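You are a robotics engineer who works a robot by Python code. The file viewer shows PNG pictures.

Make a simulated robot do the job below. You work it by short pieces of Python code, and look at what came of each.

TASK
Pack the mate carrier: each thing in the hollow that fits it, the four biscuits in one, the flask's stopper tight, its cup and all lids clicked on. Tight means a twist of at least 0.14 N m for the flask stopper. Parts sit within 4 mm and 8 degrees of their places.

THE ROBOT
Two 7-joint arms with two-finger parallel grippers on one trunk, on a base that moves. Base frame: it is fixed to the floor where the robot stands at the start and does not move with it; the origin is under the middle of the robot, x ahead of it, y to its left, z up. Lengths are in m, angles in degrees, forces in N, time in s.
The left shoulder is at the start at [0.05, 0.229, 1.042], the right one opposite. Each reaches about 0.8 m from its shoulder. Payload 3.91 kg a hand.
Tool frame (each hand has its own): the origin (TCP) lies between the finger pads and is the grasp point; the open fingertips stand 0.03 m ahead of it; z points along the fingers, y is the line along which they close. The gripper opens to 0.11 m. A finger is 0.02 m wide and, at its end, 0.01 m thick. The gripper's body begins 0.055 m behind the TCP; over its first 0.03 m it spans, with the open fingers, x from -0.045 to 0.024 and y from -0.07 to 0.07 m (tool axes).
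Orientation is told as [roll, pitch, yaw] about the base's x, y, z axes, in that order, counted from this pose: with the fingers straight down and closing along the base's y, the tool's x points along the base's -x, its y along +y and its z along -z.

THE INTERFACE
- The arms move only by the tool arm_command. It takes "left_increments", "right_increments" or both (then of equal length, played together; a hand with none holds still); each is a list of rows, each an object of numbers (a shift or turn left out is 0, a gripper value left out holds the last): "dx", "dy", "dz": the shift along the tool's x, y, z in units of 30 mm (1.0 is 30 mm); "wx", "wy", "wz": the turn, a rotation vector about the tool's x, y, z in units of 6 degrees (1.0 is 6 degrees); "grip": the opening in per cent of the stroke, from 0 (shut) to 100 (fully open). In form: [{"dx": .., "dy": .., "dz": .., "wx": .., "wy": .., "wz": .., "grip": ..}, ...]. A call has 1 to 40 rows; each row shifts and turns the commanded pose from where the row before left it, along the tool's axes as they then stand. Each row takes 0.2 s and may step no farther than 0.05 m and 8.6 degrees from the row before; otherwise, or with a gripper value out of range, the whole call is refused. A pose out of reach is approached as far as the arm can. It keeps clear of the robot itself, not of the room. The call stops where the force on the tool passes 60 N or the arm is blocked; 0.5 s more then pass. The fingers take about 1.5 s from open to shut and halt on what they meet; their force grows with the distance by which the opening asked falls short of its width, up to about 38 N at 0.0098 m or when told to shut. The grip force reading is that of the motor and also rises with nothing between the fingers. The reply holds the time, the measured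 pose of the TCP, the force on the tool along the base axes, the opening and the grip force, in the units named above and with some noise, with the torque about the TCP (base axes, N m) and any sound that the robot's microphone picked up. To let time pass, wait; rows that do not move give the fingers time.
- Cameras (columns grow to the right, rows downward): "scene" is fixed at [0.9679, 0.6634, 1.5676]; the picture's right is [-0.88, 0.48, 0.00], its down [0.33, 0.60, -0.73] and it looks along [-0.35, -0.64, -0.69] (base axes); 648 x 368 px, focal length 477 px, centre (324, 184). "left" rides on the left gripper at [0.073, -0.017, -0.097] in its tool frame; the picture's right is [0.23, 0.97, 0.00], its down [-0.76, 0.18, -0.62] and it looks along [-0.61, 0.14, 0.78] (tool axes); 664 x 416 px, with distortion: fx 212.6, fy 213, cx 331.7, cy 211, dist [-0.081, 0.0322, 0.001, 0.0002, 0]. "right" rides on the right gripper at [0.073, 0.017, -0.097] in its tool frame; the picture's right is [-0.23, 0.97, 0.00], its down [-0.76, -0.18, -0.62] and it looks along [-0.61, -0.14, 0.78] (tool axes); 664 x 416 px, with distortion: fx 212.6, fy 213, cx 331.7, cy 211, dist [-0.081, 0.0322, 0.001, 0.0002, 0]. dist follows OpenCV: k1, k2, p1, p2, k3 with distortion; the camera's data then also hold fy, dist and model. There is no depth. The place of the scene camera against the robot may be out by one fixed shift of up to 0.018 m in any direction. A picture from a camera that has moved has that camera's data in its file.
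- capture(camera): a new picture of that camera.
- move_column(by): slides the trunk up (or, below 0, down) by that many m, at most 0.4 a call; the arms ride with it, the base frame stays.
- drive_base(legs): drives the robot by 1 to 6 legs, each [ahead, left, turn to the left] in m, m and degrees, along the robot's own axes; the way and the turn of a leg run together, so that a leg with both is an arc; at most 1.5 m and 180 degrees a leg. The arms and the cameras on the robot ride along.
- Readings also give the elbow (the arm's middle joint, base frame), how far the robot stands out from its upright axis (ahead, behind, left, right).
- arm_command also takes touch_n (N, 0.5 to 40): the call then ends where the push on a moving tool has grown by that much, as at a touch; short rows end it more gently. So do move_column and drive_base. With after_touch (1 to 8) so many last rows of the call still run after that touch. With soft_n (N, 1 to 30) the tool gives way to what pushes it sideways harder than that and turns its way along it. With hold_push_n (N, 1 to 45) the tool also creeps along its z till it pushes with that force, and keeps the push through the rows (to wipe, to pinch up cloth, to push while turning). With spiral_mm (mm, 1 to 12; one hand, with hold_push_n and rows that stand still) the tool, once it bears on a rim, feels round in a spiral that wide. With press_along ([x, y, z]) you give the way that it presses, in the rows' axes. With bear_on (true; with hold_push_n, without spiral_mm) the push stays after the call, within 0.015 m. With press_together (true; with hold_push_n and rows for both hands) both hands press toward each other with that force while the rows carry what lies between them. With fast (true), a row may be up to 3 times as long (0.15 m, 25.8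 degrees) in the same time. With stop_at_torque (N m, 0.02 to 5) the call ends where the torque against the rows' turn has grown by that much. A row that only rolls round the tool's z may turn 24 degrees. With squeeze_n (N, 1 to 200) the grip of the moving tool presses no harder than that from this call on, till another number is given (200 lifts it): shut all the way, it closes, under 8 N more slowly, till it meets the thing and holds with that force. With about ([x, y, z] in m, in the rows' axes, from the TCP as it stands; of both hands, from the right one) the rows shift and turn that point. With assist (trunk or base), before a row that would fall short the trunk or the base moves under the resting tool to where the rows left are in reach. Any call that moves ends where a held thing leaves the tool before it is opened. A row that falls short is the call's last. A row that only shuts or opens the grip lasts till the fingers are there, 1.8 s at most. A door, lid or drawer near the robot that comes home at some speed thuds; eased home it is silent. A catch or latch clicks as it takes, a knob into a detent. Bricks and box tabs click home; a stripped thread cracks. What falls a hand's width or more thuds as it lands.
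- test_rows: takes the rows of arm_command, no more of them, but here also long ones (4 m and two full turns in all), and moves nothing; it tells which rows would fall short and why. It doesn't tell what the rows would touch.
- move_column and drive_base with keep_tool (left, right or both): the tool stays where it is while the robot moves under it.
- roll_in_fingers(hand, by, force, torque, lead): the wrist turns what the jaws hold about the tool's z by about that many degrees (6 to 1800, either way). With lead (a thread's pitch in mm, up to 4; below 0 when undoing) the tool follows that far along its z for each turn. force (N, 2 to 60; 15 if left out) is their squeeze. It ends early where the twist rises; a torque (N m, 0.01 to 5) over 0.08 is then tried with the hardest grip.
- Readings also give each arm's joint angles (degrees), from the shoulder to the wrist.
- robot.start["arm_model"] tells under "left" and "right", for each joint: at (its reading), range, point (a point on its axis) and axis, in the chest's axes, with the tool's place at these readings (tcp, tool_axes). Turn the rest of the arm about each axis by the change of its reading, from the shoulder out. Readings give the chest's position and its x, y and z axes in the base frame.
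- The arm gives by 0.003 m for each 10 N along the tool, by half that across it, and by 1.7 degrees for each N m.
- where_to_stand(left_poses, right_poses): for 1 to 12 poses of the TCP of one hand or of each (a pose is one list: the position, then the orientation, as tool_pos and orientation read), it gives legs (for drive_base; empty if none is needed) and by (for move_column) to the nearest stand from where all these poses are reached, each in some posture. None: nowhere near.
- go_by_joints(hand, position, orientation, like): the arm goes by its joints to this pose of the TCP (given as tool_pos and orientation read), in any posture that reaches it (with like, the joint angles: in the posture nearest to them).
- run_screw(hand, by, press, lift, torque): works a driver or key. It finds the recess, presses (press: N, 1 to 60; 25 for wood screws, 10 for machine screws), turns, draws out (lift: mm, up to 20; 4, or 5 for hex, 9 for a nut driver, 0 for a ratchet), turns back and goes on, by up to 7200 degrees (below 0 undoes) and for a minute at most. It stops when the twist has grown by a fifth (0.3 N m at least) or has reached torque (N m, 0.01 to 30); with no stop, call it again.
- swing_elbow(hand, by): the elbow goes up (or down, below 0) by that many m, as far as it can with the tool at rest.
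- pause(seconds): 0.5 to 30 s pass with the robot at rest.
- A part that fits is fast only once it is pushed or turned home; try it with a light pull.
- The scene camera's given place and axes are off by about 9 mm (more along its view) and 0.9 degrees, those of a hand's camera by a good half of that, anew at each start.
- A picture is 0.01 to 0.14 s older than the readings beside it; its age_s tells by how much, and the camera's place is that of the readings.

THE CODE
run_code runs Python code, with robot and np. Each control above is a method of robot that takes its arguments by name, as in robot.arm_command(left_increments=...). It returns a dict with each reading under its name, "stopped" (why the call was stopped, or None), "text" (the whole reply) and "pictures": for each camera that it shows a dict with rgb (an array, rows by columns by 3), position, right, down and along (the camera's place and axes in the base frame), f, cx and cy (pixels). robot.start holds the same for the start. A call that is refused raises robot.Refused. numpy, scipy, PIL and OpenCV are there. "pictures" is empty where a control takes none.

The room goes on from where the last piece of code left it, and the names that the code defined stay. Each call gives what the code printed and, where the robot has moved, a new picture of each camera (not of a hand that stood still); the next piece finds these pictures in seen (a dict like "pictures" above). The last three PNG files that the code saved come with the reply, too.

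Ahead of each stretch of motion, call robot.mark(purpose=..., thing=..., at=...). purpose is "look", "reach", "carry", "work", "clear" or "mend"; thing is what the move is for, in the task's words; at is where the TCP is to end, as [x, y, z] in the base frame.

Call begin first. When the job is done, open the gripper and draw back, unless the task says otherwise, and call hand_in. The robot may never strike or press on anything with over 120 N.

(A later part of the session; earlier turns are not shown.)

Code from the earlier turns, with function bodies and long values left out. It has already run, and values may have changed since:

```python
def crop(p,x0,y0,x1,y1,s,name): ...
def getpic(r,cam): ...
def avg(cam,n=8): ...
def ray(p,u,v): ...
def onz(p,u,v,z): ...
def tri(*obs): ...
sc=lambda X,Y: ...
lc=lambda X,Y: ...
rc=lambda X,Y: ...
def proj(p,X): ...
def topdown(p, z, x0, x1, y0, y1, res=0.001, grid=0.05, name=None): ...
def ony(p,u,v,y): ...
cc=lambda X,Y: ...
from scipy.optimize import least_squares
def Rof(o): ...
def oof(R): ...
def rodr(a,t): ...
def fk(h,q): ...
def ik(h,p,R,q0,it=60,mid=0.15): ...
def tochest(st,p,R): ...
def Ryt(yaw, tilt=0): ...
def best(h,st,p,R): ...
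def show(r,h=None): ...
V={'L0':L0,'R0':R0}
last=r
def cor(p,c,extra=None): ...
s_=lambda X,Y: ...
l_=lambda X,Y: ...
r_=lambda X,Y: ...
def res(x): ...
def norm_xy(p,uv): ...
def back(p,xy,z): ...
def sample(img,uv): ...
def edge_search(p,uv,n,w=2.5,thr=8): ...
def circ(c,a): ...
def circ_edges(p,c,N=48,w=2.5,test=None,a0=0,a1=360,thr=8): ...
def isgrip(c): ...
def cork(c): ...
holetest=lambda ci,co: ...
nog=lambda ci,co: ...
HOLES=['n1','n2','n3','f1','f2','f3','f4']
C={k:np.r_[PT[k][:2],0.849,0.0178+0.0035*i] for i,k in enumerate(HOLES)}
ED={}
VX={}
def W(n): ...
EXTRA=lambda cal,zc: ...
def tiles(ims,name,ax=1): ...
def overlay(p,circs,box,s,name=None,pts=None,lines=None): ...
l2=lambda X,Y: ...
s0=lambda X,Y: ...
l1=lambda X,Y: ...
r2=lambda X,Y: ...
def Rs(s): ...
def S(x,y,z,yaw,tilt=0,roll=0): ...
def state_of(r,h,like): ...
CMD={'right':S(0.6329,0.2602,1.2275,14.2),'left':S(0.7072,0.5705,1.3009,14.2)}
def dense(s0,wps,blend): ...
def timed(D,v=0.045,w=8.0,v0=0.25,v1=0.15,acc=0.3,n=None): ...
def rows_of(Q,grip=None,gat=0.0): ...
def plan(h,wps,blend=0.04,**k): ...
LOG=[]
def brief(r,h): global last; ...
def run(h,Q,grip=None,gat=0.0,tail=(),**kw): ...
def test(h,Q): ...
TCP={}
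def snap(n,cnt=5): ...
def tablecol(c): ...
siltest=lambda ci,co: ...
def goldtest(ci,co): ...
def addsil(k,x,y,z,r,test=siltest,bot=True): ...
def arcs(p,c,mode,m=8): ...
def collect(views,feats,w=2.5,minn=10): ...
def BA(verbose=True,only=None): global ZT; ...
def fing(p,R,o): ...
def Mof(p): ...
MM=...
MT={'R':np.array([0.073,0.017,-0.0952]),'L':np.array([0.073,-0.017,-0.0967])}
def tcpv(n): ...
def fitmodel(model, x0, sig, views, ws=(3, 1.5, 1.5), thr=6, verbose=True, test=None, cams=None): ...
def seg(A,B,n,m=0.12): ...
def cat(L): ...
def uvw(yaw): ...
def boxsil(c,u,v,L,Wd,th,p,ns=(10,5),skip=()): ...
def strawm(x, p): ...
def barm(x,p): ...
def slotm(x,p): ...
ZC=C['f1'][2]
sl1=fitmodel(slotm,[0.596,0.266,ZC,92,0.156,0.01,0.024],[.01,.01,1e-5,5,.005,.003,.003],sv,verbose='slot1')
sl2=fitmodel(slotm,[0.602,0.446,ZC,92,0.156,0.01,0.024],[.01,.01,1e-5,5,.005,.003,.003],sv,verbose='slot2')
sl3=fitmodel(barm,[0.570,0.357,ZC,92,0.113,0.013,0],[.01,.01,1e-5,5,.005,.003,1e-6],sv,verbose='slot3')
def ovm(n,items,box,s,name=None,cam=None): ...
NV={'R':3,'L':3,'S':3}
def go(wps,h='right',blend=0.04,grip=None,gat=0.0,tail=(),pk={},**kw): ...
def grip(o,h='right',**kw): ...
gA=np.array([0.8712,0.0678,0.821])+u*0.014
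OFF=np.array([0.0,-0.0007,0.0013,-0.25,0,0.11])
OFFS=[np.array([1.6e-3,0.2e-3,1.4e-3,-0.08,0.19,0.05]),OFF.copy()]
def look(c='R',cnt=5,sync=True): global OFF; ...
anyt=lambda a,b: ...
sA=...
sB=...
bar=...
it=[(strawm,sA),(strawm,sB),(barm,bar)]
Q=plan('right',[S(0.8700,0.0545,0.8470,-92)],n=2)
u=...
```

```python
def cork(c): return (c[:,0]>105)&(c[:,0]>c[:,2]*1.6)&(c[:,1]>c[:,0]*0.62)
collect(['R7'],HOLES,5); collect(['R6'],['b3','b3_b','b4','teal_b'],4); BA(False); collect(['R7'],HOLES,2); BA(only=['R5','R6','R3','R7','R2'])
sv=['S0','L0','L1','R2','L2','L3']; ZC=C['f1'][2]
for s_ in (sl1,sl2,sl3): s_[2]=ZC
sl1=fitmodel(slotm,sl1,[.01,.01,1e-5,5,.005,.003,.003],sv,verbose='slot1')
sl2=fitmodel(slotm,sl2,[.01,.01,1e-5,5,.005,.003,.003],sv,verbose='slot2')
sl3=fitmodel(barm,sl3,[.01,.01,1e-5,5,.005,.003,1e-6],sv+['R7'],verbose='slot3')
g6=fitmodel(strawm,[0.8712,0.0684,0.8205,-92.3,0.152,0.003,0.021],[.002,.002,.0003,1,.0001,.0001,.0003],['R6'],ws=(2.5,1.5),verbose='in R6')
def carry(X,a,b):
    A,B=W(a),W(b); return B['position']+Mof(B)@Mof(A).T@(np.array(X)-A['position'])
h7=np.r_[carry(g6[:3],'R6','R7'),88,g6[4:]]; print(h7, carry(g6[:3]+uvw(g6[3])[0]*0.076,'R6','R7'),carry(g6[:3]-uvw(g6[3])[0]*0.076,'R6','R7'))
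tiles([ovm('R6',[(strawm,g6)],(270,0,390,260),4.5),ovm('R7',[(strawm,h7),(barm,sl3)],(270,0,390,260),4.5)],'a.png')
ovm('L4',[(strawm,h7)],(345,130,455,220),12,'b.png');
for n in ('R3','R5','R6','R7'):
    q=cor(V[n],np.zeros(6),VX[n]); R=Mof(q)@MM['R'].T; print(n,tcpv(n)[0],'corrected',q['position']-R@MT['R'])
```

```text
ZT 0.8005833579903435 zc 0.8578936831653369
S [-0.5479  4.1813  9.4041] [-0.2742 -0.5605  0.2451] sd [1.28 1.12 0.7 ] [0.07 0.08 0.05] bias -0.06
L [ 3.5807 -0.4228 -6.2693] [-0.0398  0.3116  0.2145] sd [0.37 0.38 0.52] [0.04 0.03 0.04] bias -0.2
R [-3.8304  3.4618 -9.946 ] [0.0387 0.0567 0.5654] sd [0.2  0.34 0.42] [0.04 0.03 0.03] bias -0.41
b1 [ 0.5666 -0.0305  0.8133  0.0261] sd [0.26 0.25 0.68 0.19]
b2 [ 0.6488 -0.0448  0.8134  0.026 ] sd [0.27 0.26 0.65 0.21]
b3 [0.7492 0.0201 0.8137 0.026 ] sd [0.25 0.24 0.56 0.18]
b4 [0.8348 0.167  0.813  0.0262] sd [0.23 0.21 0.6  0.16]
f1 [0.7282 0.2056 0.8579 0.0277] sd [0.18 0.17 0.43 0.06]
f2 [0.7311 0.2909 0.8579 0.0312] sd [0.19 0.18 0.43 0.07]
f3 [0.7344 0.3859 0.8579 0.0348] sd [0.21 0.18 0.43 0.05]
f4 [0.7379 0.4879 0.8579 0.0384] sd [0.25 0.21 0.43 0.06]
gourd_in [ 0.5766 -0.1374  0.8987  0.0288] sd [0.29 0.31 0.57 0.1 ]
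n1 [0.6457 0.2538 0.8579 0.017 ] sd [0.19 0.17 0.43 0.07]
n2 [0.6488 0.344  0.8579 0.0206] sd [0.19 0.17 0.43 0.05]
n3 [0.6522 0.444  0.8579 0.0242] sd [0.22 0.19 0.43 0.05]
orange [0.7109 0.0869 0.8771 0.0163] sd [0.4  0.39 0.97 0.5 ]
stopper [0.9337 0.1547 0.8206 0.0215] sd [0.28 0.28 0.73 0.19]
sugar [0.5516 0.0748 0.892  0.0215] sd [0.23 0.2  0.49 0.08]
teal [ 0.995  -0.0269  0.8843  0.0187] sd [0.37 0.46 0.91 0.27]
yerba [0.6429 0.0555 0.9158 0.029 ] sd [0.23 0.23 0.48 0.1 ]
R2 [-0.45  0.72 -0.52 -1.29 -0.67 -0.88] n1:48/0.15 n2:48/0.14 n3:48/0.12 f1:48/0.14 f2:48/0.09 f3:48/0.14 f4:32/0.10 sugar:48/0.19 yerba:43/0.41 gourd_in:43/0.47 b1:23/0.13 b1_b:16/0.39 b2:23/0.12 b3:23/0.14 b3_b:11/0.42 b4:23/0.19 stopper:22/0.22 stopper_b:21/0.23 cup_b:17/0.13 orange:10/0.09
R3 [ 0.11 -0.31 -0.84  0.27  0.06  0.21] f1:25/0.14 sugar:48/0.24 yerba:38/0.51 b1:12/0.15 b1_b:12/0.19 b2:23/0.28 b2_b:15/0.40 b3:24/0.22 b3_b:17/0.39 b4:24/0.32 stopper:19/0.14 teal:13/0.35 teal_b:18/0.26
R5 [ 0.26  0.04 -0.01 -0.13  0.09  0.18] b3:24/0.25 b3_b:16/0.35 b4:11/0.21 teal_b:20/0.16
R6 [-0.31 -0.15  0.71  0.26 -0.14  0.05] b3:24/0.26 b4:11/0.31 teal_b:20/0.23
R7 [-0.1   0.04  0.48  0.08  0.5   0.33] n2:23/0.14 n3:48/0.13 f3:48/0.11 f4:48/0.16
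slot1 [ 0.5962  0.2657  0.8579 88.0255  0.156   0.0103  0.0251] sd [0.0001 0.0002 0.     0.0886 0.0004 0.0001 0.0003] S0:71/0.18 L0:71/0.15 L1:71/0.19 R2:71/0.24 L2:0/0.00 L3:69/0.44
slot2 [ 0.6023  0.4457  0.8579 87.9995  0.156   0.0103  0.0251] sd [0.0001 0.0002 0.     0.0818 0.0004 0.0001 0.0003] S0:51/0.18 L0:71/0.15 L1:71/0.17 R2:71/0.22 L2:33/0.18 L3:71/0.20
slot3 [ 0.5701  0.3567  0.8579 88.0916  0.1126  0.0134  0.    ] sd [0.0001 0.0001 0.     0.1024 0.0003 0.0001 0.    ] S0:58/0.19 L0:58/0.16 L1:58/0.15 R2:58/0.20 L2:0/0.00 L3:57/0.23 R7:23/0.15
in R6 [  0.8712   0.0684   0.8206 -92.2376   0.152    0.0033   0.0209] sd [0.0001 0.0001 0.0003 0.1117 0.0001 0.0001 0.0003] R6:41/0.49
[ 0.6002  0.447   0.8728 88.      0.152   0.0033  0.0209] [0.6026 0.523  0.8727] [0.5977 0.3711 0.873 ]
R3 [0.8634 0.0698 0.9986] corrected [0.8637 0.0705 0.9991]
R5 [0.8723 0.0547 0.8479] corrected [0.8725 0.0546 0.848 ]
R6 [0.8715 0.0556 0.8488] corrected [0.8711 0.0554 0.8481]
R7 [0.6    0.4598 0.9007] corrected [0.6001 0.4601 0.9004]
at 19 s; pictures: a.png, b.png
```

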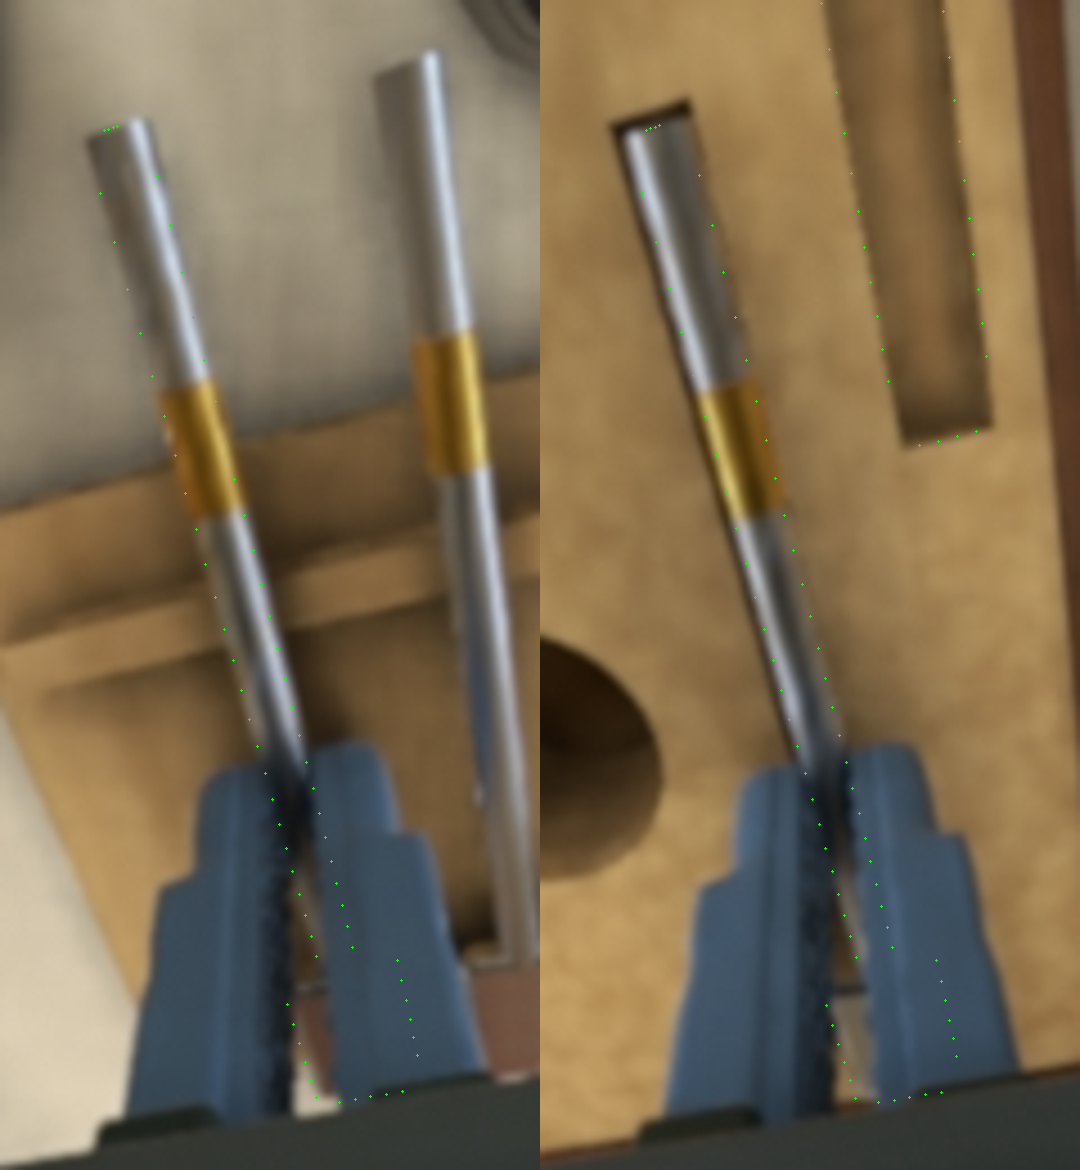

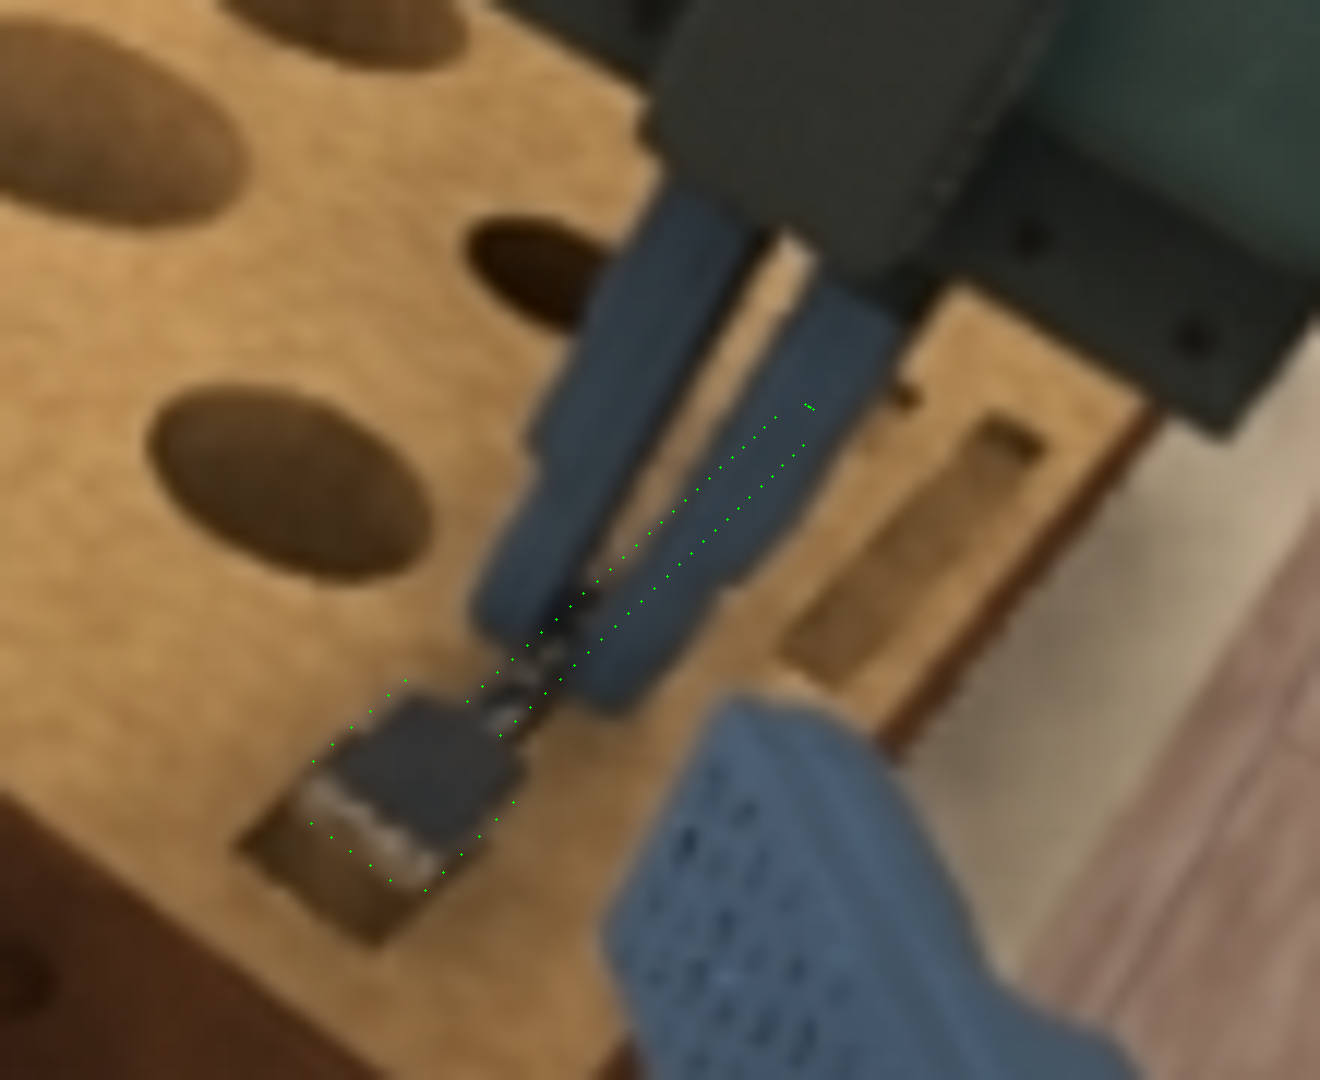

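```python
c=CMD['right']+[0.0021,-0.0012,0,-0.1,0,0]
a=c.copy(); a[2]=ZC+0.036; b=c.copy(); b[2]=ZC+0.0275
Q=np.vstack([np.linspace(CMD['right'],a,3),np.linspace(a,b,7)[1:]])
r=run('right',Q,touch_n=3)
nR=look(); nL=look('L',sync=False)
def locate(n,feats=None,w=(4,2,1.5),verbose=True):
    # refine this view's pose on the hollows' rims
    feats=feats or HOLES
    for ww in w:
        collect([n],feats,ww)
        E={k:v for (m,k),v in ED.items() if m==n}
        if not E: print('no edges'); VX[n]=np.zeros(6); break
        def f(x,det=False):
            p=cor(V[n],n[0],x); o={}
            for k,(xy,s_,e) in E.items():
                c=C[k]; X=back(p,xy,c[2]); o[k]=(np.hypot(X[:,0]-c[0],X[:,1]-c[1])-c[3])*s_-{'R':-0.4,'L':-0.2,'S':0}[n[0]]
            if det: return o
            rr=np.concatenate(list(o.values()))/0.35
            return np.r_[np.sign(rr)*np.sqrt(2*np.log1p(rr**2/2)),x/np.r_[[0.0008]*3,[0.001]*3]]
        VX[n]=least_squares(f,VX.get(n,np.zeros(6)),x_scale=0.001).x
    if verbose and E: print(n,'located',tcpc(n)[0],np.round(VX[n]*1e3,2),' '.join('%s:%d/%.2f'%(k,len(v),np.sqrt(np.mean(v**2))) for k,v in f(VX[n],True).items()))
def tcpc(n):
    q=cor(V[n],np.zeros(6),VX.get(n)); R=Mof(q)@MM[n[0]].T; return q['position']-R@MT[n[0]],R
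locate(nR); print(carry(g6[:3],'R6',nR),sl2[:3])
tiles([ovm(nR,[(slotm,sl2)],(270,0,390,260),4),ovm(nL,[(slotm,sl2)],(355,140,435,220),13)],'a.png')
```

```text
right t 21.0 stop: stopped in row 7 (right hand): the force on the tool changed by as much as was asked; the commanded pose now lies on the row's line, as far along as the tool got | pos [0.6034 0.458  0.888 ] [88.   0.1  0.1] dev mm [ 1.3 -0.6  2.6] F [1.3, -0.4, 0.2] T [-0.01, -0.01, 0.02] open 0.0066 gf 26.8 
   elbow [0.6771, 0.176, 1.1552] q [87.3, -3.4, -104.5, 90.0, -92.9, 75.7, -159.7] chest z 1.1726
   >> right joints allow a turn about the tool's z of: [330.0, -10.0]
   >> stopped in row 7 (right hand): the force on the tool changed by as much as was asked; the commanded pose now lies on the row's line, as far along as the tool got
R8 tcp [0.6036 0.4586 0.8894] [88.   -0.    0.15] vs cmd mm [0.2 0.6 1.4] [ 0.03  0.05 -0.02] vs reading [0.2 0.6 1.4] OFF [ 0.7 -2.  -4.2 -0.   0.2 -0.2]
R8 located [0.6013 0.4588 0.8883] [ 2.12 -0.93  0.69  0.12  1.05  0.94] n2:22/0.20 n3:48/0.12 f3:48/0.12 f4:41/0.11
[0.6013 0.4458 0.8608] [0.6023 0.4457 0.8579]
at 21 s; pictures: scene, right, a.png
```

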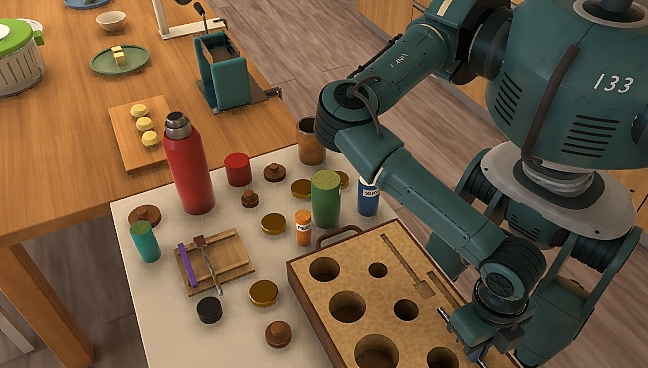

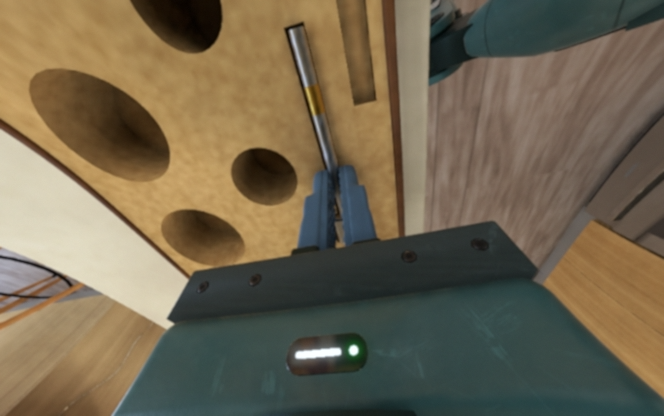

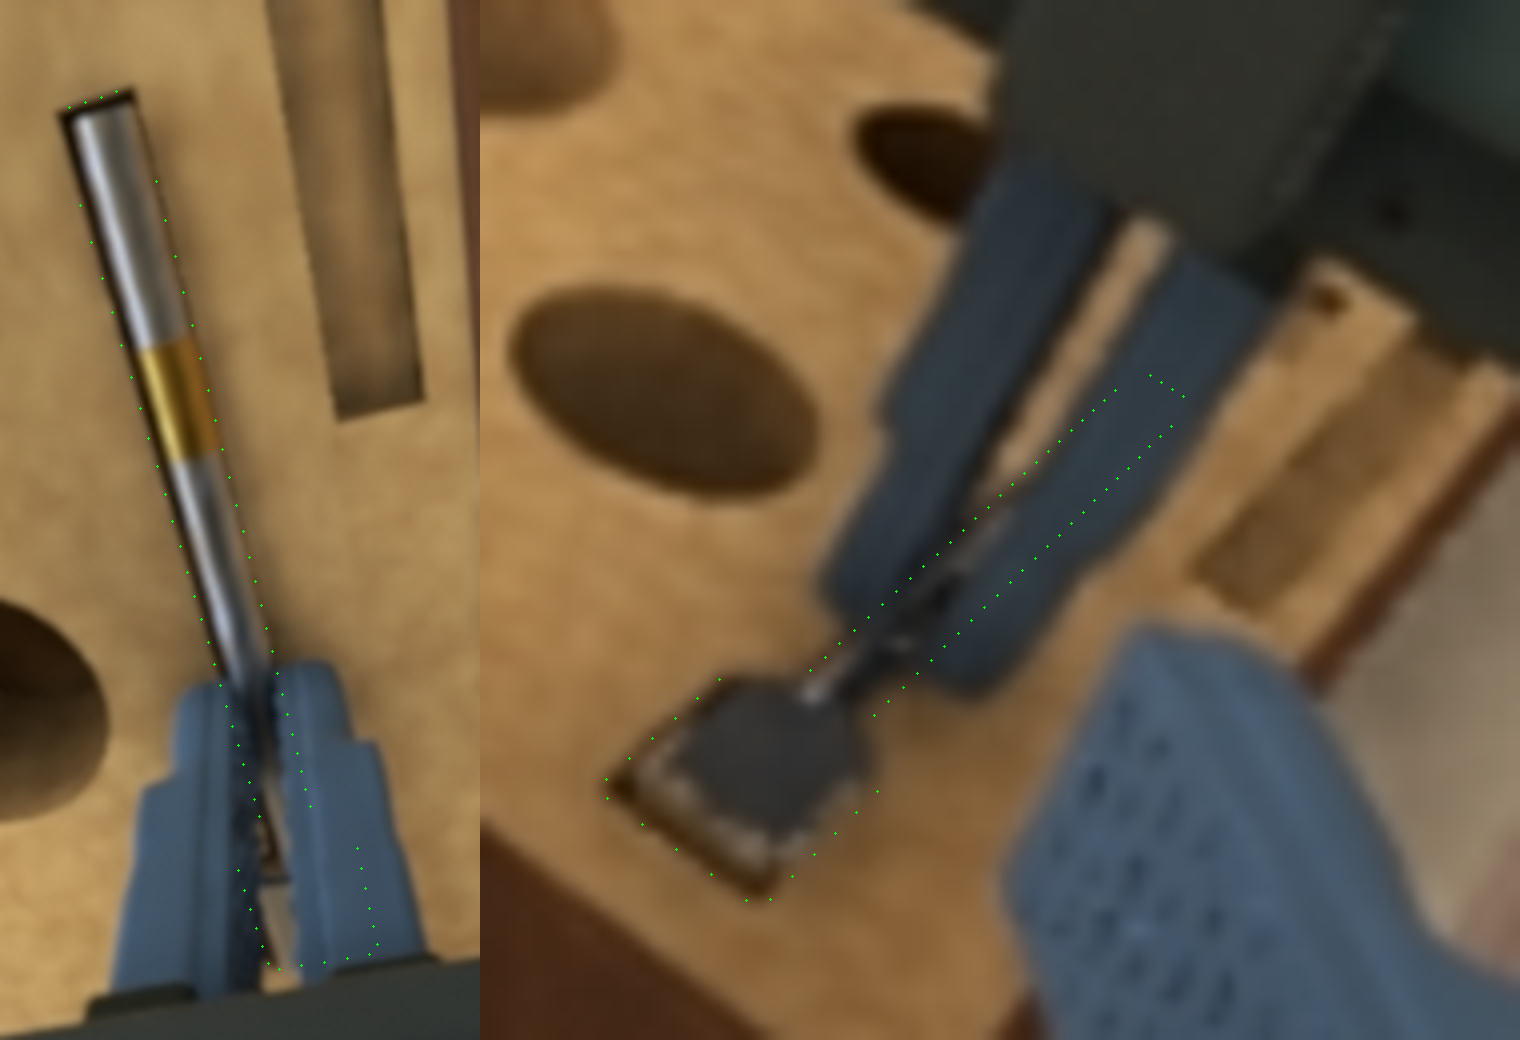

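```python
robot.mark(purpose='clear',thing='straw (bombilla)',at=list(CMD['right'][:3]))
grip(0.022)
nR=look(); nL=look('L',sync=False); locate(nR)
tiles([ovm(nR,[(slotm,sl2)],(270,0,390,260),4),ovm(nL,[(slotm,sl2)],(355,140,435,220),13)],'a.png')
```

```text
right t 21.8 stop: None | pos [0.6034 0.458  0.888 ] [88.   0.1  0.1] dev mm [-0.2 -0.6 -1.4] F [0.3, -0.2, 0.3] T [0.0, 0.01, 0.03] open 0.0226 gf 0.0 
   elbow [0.6771, 0.176, 1.1552] q [87.3, -3.4, -104.5, 90.0, -92.9, 75.7, -159.7] chest z 1.1726
   >> left_mean force: [-0.25, 0.16, -0.04]
   >> right_mean force: [0.07, 0.36, 0.07]
   >> right joints allow a turn about the tool's z of: [330.0, -10.0]
R9 tcp [0.6035 0.4586 0.8894] [88.01 -0.    0.15] vs cmd mm [-0.1  0.   0. ] [ 0.   -0.   -0.01] vs reading [0.1 0.6 1.4] OFF [ 0.8 -2.  -4.2 -0.   0.2 -0.2]
R9 located [0.6013 0.4589 0.8884] [ 2.06 -0.92  0.66 -0.14  1.15  0.83] n2:22/0.18 n3:48/0.15 f3:48/0.12 f4:41/0.11
at 22 s; pictures: scene, right, a.png
```

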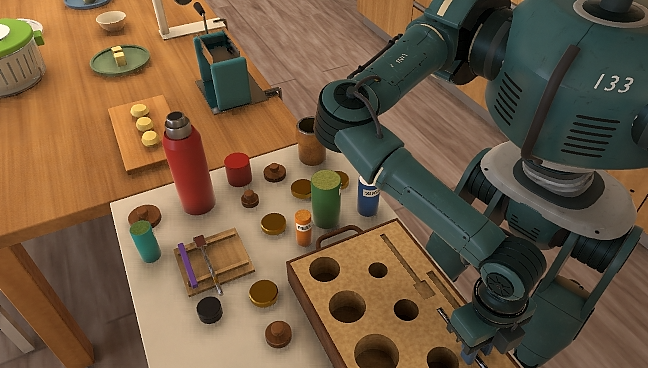

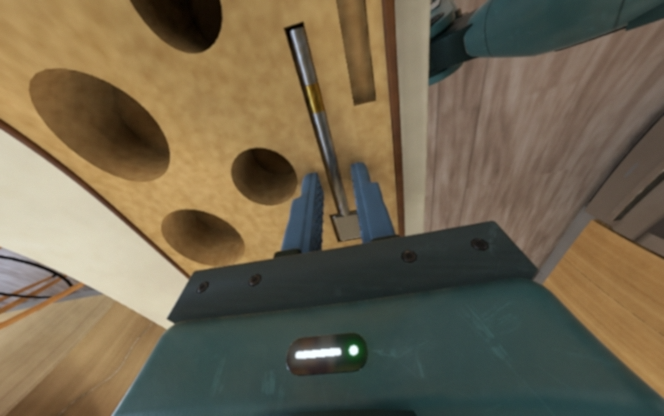

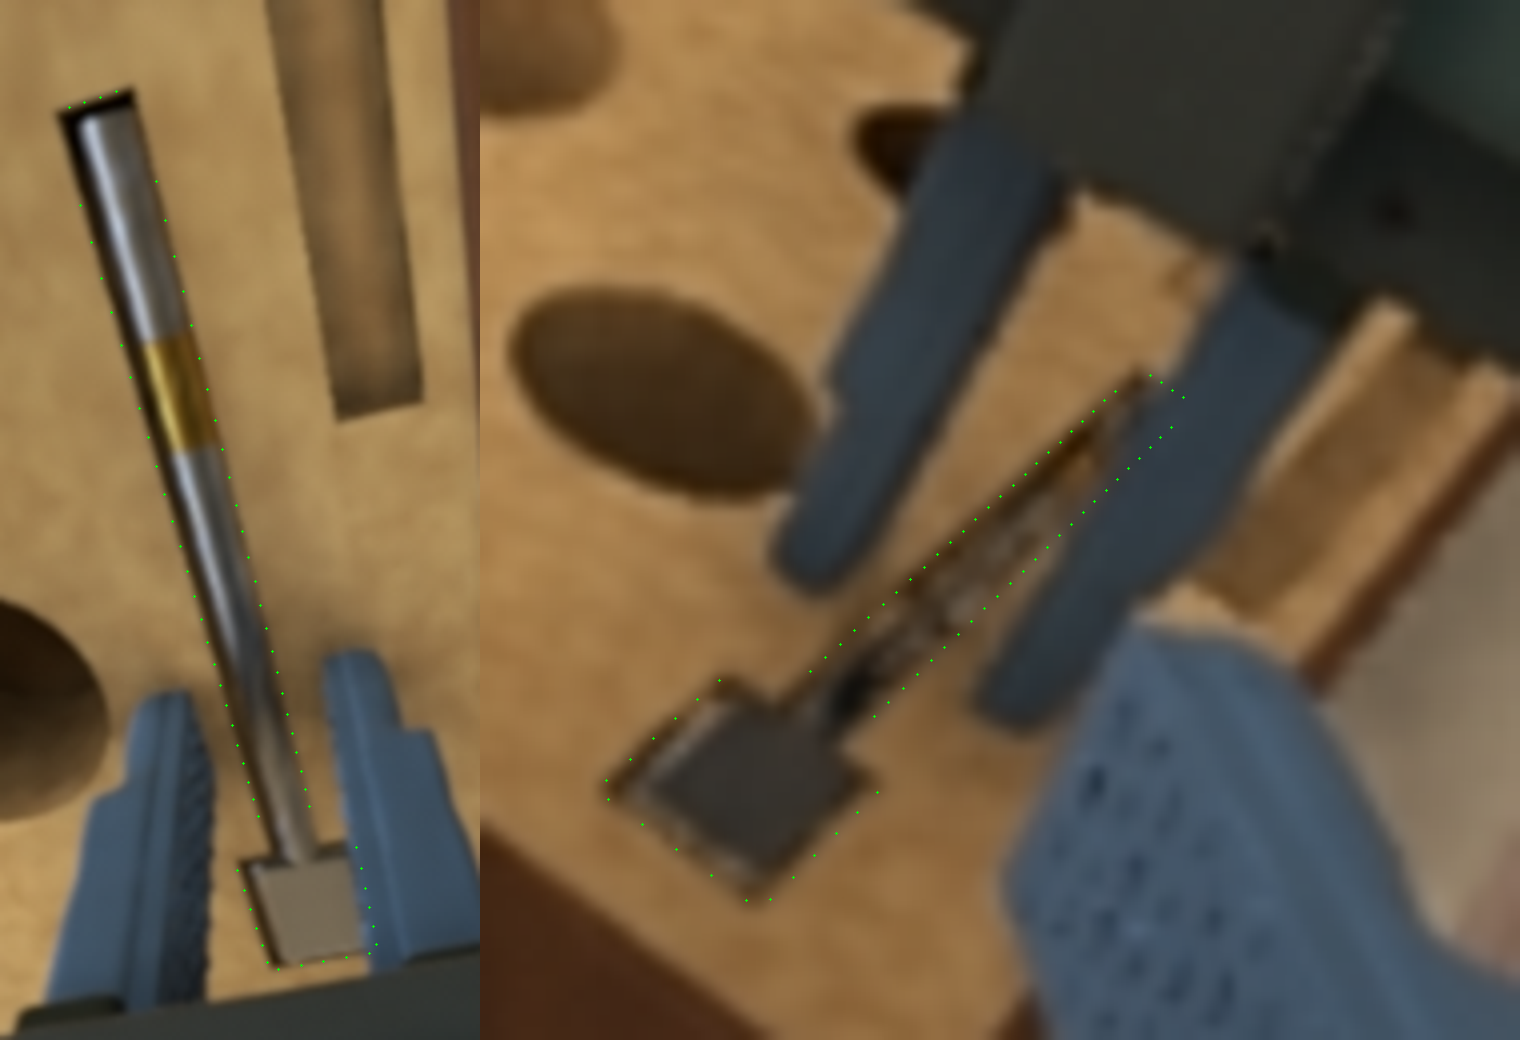

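```python
CMD['right']=S(0.6030,0.4578,0.888,88,0.1,0.0)
MT['R']=np.array([0.073,0.0173,-0.096])
def look(c='R',cnt=5):
    NV[c]+=1; n=c+str(NV[c]); cam={'S':'scene','L':'left','R':'right'}[c]; V[n]=avg(cam,cnt)
    if c=='R':
        TCP[n]=(np.array(last['right_tool_pos']),Rof(last['right_orientation']),CMD['right'].copy())
        print(n,'tcp by cam',tcpv(n)[0],'vs cmd',np.round((tcpv(n)[0]-CMD['right'][:3])*1e3,1))
    return n
def run(h,Q,grip=None,gat=0.0,tail=(),**kw):
    rows=rows_of(Q,grip,gat)+list(tail)
    r=robot.arm_command(**{h+'_increments':rows},**kw)
    CMD[h]=Q[-1].copy(); m=brief(r,h)
    if r['stopped']:
        D=np.concatenate([np.linspace(a,b,30) for a,b in zip(Q[:-1],Q[1:])]); CMD[h]=D[np.argmin(np.linalg.norm((D-m)*[1,1,1,.002,.002,.002],axis=1))].copy()
    return r
def brief(r,h):
    global last; last=r; LOG.append({k:v for k,v in r.items() if k!='pictures'})
    m=state_of(r,h,CMD[h])
    print(h,'t',r['clock'],'| pos',m[:3],np.round(m[3:],1),'dev mm',np.round((m-CMD[h])[:3]*1e3,1),'F',r[h+'_contact_force'],'T',r[h+'_torque'],'open',r[h+'_opening'],'gf',r[h+'_grip_force'],'\n   elbow',r[h+'_elbow'],'q',r[h+'_joint angles'],'chest z',r['chest position'][2])
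    skip=('clock','trunk travel','robot x','stands out','chest','right joints allow','left joints allow')+tuple(a+b for a in ('left_','right_') for b in('tool_pos','orientation','contact_force:','torque:','opening','grip_force','joint','elbow'))
    for l in r['text'].split('\n'):
        if not l.startswith(skip): print('   >>',l)
    return m
def up(z,h='right'): c=CMD[h].copy(); c[2]=z; return c
def atz(s,z): c=np.array(s,float); c[2]=z; return c
def mark(purpose,thing,s): robot.mark(purpose=purpose,thing=thing,at=[float(v) for v in s[:3]])
g=S(0.9031,0.0516,0.8478,-92)
mark('reach','straw (bombilla)',g)
go([up(0.955),atz(g,0.955),g],blend=[(0.05,0.08),(0.08,0.07)])
nR=look(); locate(nR,['b3','b3_b','b4','teal_b','teal','stopper'])
fitmodel(strawm,sB,[.002,.002,.0003,1,.0001,.0001,.0003],[nR],ws=(2.5,1.5),verbose='straw B')
```

```text
right t 27.7 | pos [0.9023 0.0512 0.8462] [-91.8   0.4   0.2] dev mm [-0.8 -0.4 -1.6] F [0.3, 0.4, 0.0] T [-0.03, -0.01, 0.02] open 0.0226 gf 0.0 
   elbow [0.6565, -0.0864, 1.1364] q [83.1, 46.7, -105.5, 65.6, -85.4, 69.2, -55.4] chest z 1.173
R10 tcp by cam [0.9014 0.0509 0.8458] vs cmd [-1.7 -0.7 -2. ]
R10 located [0.9019 0.0509 0.8458] [ 0.51 -0.14 -0.08 -0.19  0.03  0.06] b3:23/0.27 b3_b:15/0.31 b4:11/0.28 teal_b:20/0.25
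straw B [  0.9029   0.065    0.8207 -91.49     0.1515   0.0033   0.0208] sd [0.0001 0.0001 0.0003 0.0877 0.0001 0.     0.0003] R10:52/0.49
at 28 s; pictures: scene, right
```

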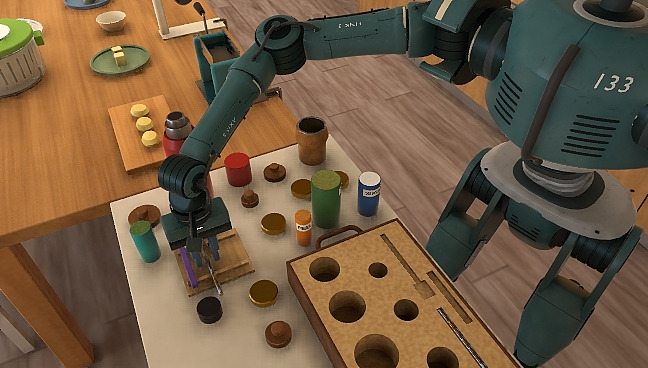

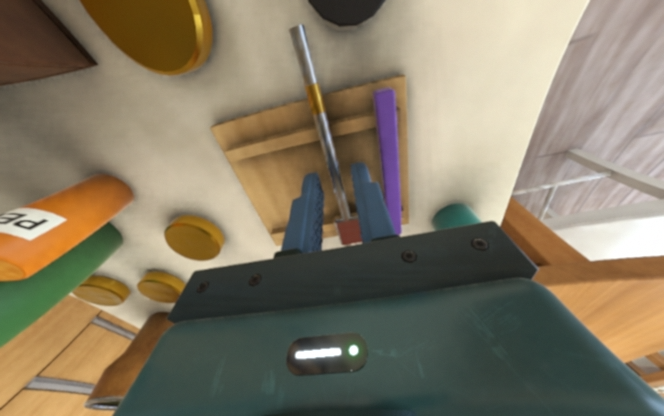

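```python
def close(d=(0,0,0),sq=14,n=1,o=0):
    t=CMD['right'].copy(); t[:len(d)]+=d
    if np.linalg.norm(d[:3])<0.0007: return grip(o,squeeze_n=sq)
    return run('right',np.linspace(CMD['right'],t,n+1),tail=[{'grip':o/0.11*100}],squeeze_n=sq)
close((0.0005,0,0.001))
nG=look(); locate(nG,['b3','b3_b','b4','teal_b','teal','stopper'])
gB=fitmodel(strawm,[0.9025,0.065,0.8207,-92,0.152,0.0033,0.021],[.002,.002,.0003,1,.0001,.0001,.0003],[nG],ws=(2,1.5),verbose='held')
assert 0.003<last['right_opening']<0.008
t=S(*(sl1[:3]+uvw(88)[0]*0.0141),88)
mark('carry','straw (bombilla)',atz(t,ZC+0.03))
go([up(0.955),atz(t,0.955),atz(t,ZC+0.038)],blend=[(0.08,0.08),(0.08,0.045)])
nR=look(); locate(nR)
def heldrod(g,nG,nR):
    u=uvw(g[3])[0]*g[4]/2; a,b=carry(g[:3]+u,nG,nR),carry(g[:3]-u,nG,nR); d=a-b
    h=np.r_[(a+b)/2,np.degrees(np.arctan2(d[1],d[0])),g[4:]]; print('held',h,'dz',d[2]); return h
h=heldrod(gB,nG,nR); print('to go',(sl1-h)[:4])
ovm(nR,[(strawm,h)],(270,0,390,260),4,'a.png');
```

```text
right t 29.3 | pos [0.9034 0.0497 0.8471] [-92.1   0.5  -0. ] dev mm [-0.2 -1.9 -1.7] F [0.0, -0.3, 1.1] T [0.0, -0.03, 0.01] open 0.0065 gf 32.2 
   elbow [0.657, -0.0865, 1.144] q [83.2, 46.5, -105.4, 65.3, -85.4, 69.4, -55.2] chest z 1.173
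R11 tcp by cam [0.904  0.0505 0.8474] vs cmd [ 0.4 -1.1 -1.4]
R11 located [0.9029 0.0514 0.847 ] [-1.24 -0.57 -0.02  0.63  0.06  0.69] b3:23/0.22 b3_b:18/0.29 b4:12/0.25 teal_b:20/0.35
held [  0.9035   0.0649   0.8207 -91.8635   0.152    0.0033   0.0209] sd [0.0001 0.0001 0.0003 0.1168 0.0001 0.0001 0.0003] R11:41/0.39
right t 35.2 | pos [0.5965 0.2767 0.8949] [87.9 -0.2 -0.3] dev mm [-0.2 -3.1 -1. ] F [-0.6, -0.2, 0.3] T [-0.01, -0.05, 0.0] open 0.0066 gf 31.3 
   elbow [0.6888, 0.0042, 1.1612] q [89.3, 29.0, -108.4, 125.9, -101.5, 75.0, -155.5] chest z 1.1743
R12 tcp by cam [0.5958 0.2771 0.8959] vs cmd [-0.9 -2.7  0.1]
R12 located [0.5953 0.2782 0.8941] [ 0.65 -0.51  1.97 -0.51  1.26  1.69] n1:45/0.34 n2:17/0.22 f1:48/0.19 f2:48/0.18
held [ 0.5946  0.2649  0.8677 88.3303  0.152   0.0033  0.0209] dz 0.0014376684027106457
to go [ 0.0016  0.0008 -0.0098 -0.3048]
at 35 s; pictures: scene, right, a.png
```

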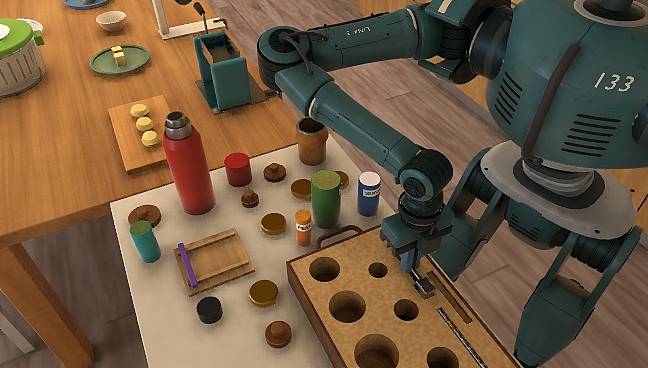

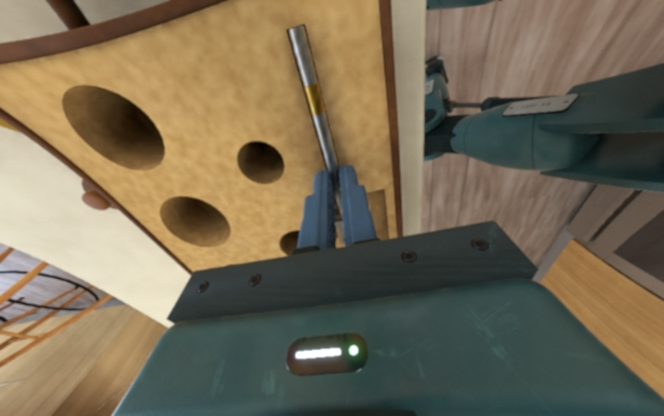

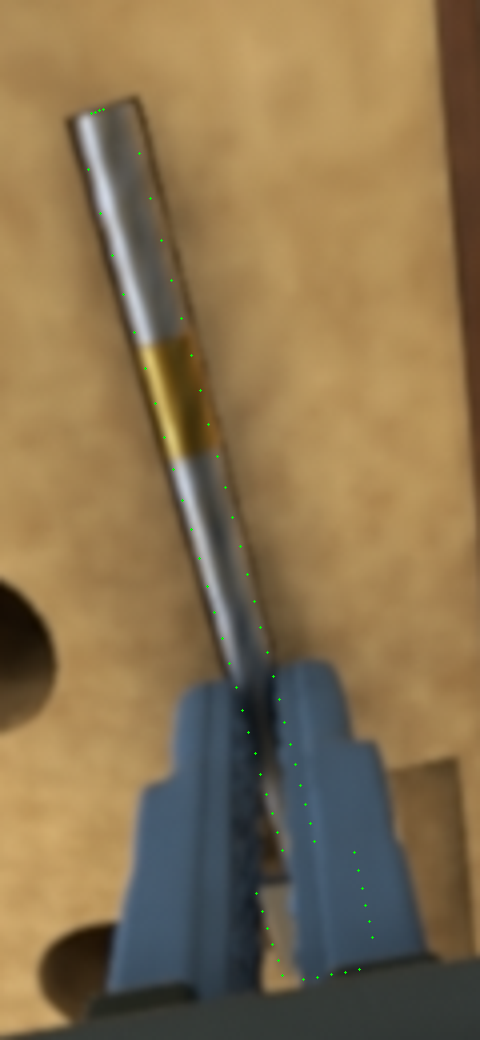

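```python
def nudge(d,n=3,h='right',**kw):
    t=CMD[h].copy(); t[:len(d)]+=d; Q=np.linspace(CMD[h],t,n+1)
    k=np.minimum(1,np.linspace(0,1,n+1)*1.8)[:,None]; Q[:,[0,1,3,4,5]]=(CMD[h]+k*(t-CMD[h]))[:,[0,1,3,4,5]]
    return run(h,Q,**kw)
nudge([0.0016,0.0008,-0.0057,-0.3],n=4,touch_n=3)
nR=look(); locate(nR); h=heldrod(gB,nG,nR); print('to go',(sl1-h)[:4]); nS=look('S')
tiles([ovm(nR,[(slotm,sl1)],(270,0,390,260),4),ovm(nS,[(slotm,sl1)],(375,228,455,308),13)],'a.png')
```

```text
right t 36.4 | pos [0.5978 0.2795 0.8899] [87.9 -0.3 -0.2] dev mm [-0.5 -1.1 -0.3] F [-0.2, 0.2, -0.5] T [-0.01, 0.01, -0.01] open 0.0066 gf 31.5 
   elbow [0.6879, 0.0044, 1.164] q [88.8, 28.7, -108.7, 125.0, -102.0, 74.7, -155.7] chest z 1.1743
R13 tcp by cam [0.5985 0.2795 0.8897] vs cmd [ 0.2 -1.1 -0.5]
R13 located [0.5972 0.2801 0.8904] [ 1.27  0.54 -0.45 -0.56  0.75  0.62] n1:46/0.35 n2:16/0.26 f1:48/0.19 f2:48/0.19
held [ 0.5965  0.2668  0.8639 88.2437  0.152   0.0033  0.0209] dz 0.0014716328472343942
to go [-0.0003 -0.0011 -0.006  -0.2182]
at 36 s; pictures: scene, right, a.png
```

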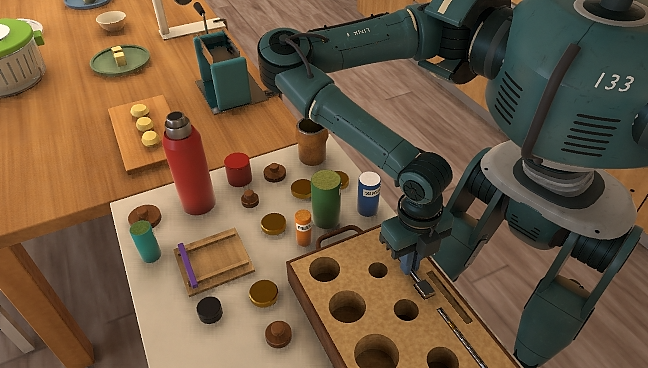

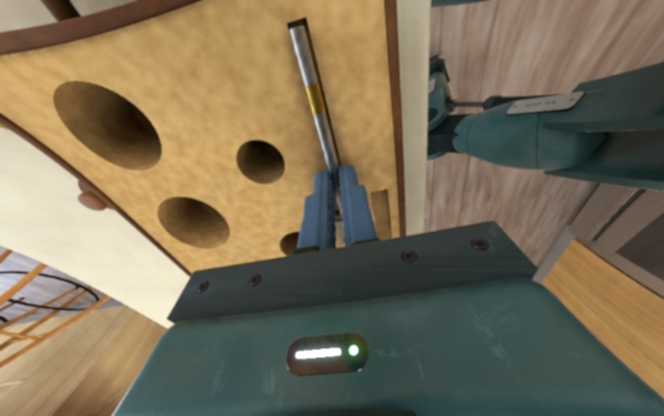

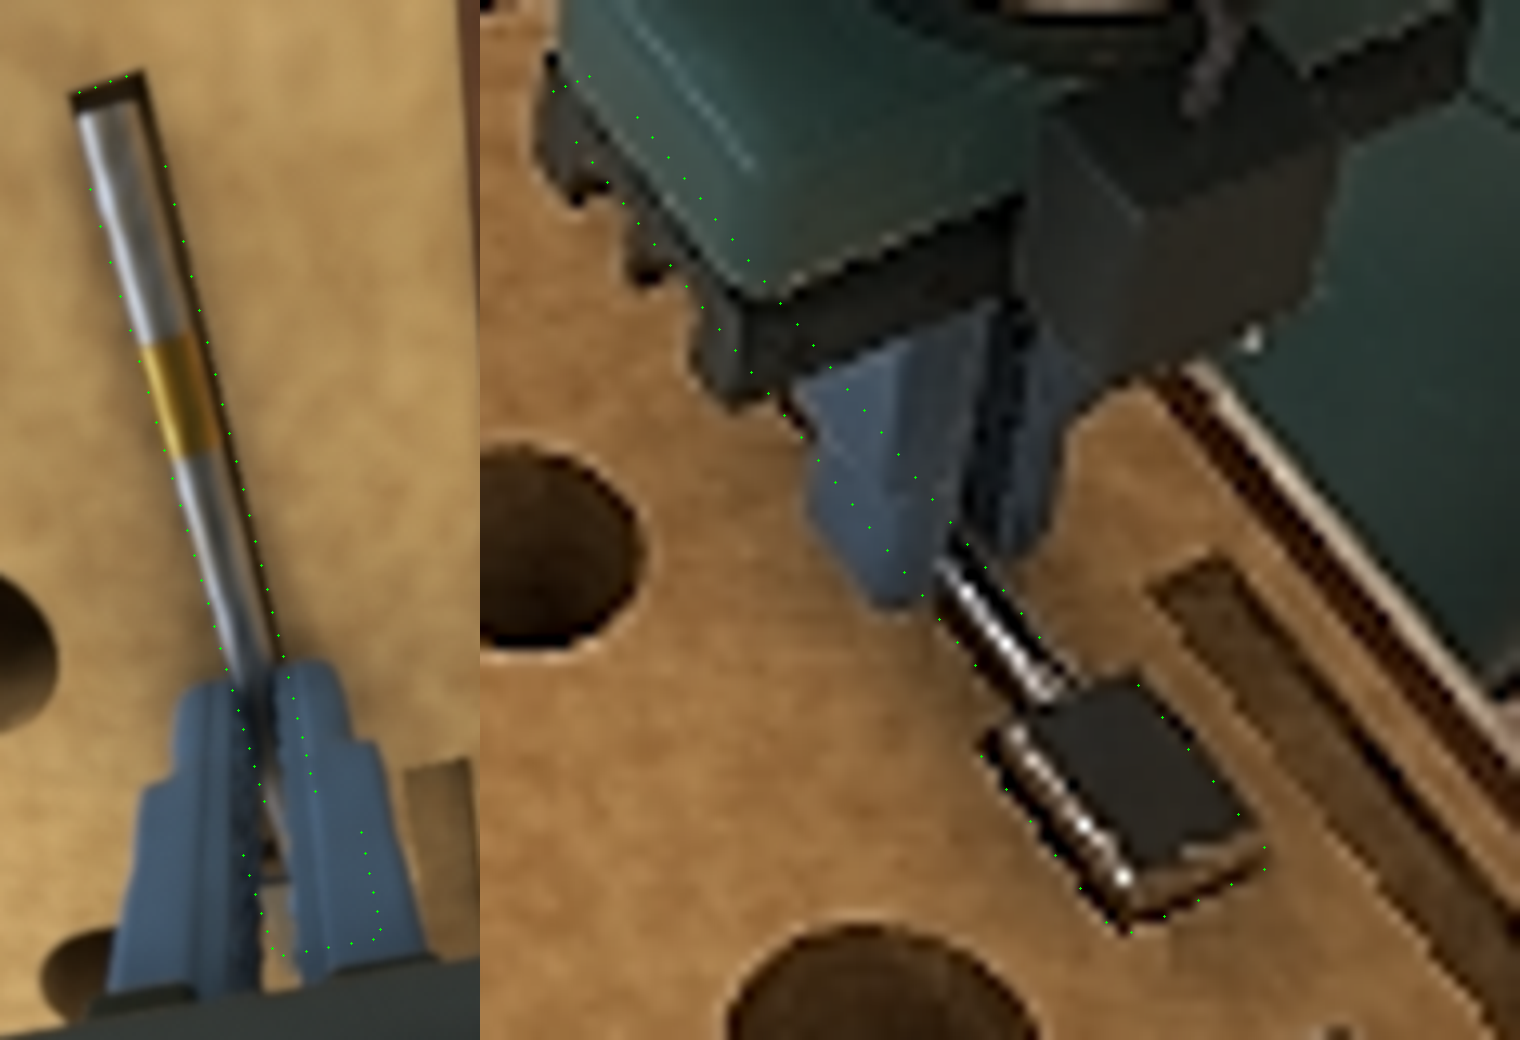

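```python
nudge([-0.0002,-0.0008,-0.0023],n=1,tail=[{'dz':0},{'grip':0.025/0.11*100}])
nR=look(); locate(nR); nS=look('S')
tiles([ovm(nR,[(slotm,sl1)],(270,0,390,260),4),ovm(nS,[(slotm,sl1)],(375,228,455,308),13)],'a.png')
```

```text
right t 37.2 | pos [0.5971 0.2791 0.8875] [87.6 -0.2 -0.3] dev mm [-1.  -0.7 -0.4] F [-0.3, -0.4, 1.4] T [-0.04, 0.01, -0.02] open 0.0254 gf 0.1 
   elbow [0.6892, 0.0049, 1.1607] q [88.5, 28.5, -108.8, 125.0, -102.4, 74.6, -155.0] chest z 1.1743
   >> left_mean force: [0.03, -0.13, -0.08]
   >> right_mean force: [-0.41, -0.12, 0.23]
R14 tcp by cam [0.5966 0.2808 0.8874] vs cmd [-1.5  1.  -0.4]
R14 located [0.5966 0.2805 0.8876] [-0.15 -0.05 -0.34  0.66  0.14 -0.39] n1:46/0.33 f1:48/0.14 f2:48/0.25
at 37 s; pictures: scene, right, a.png
```

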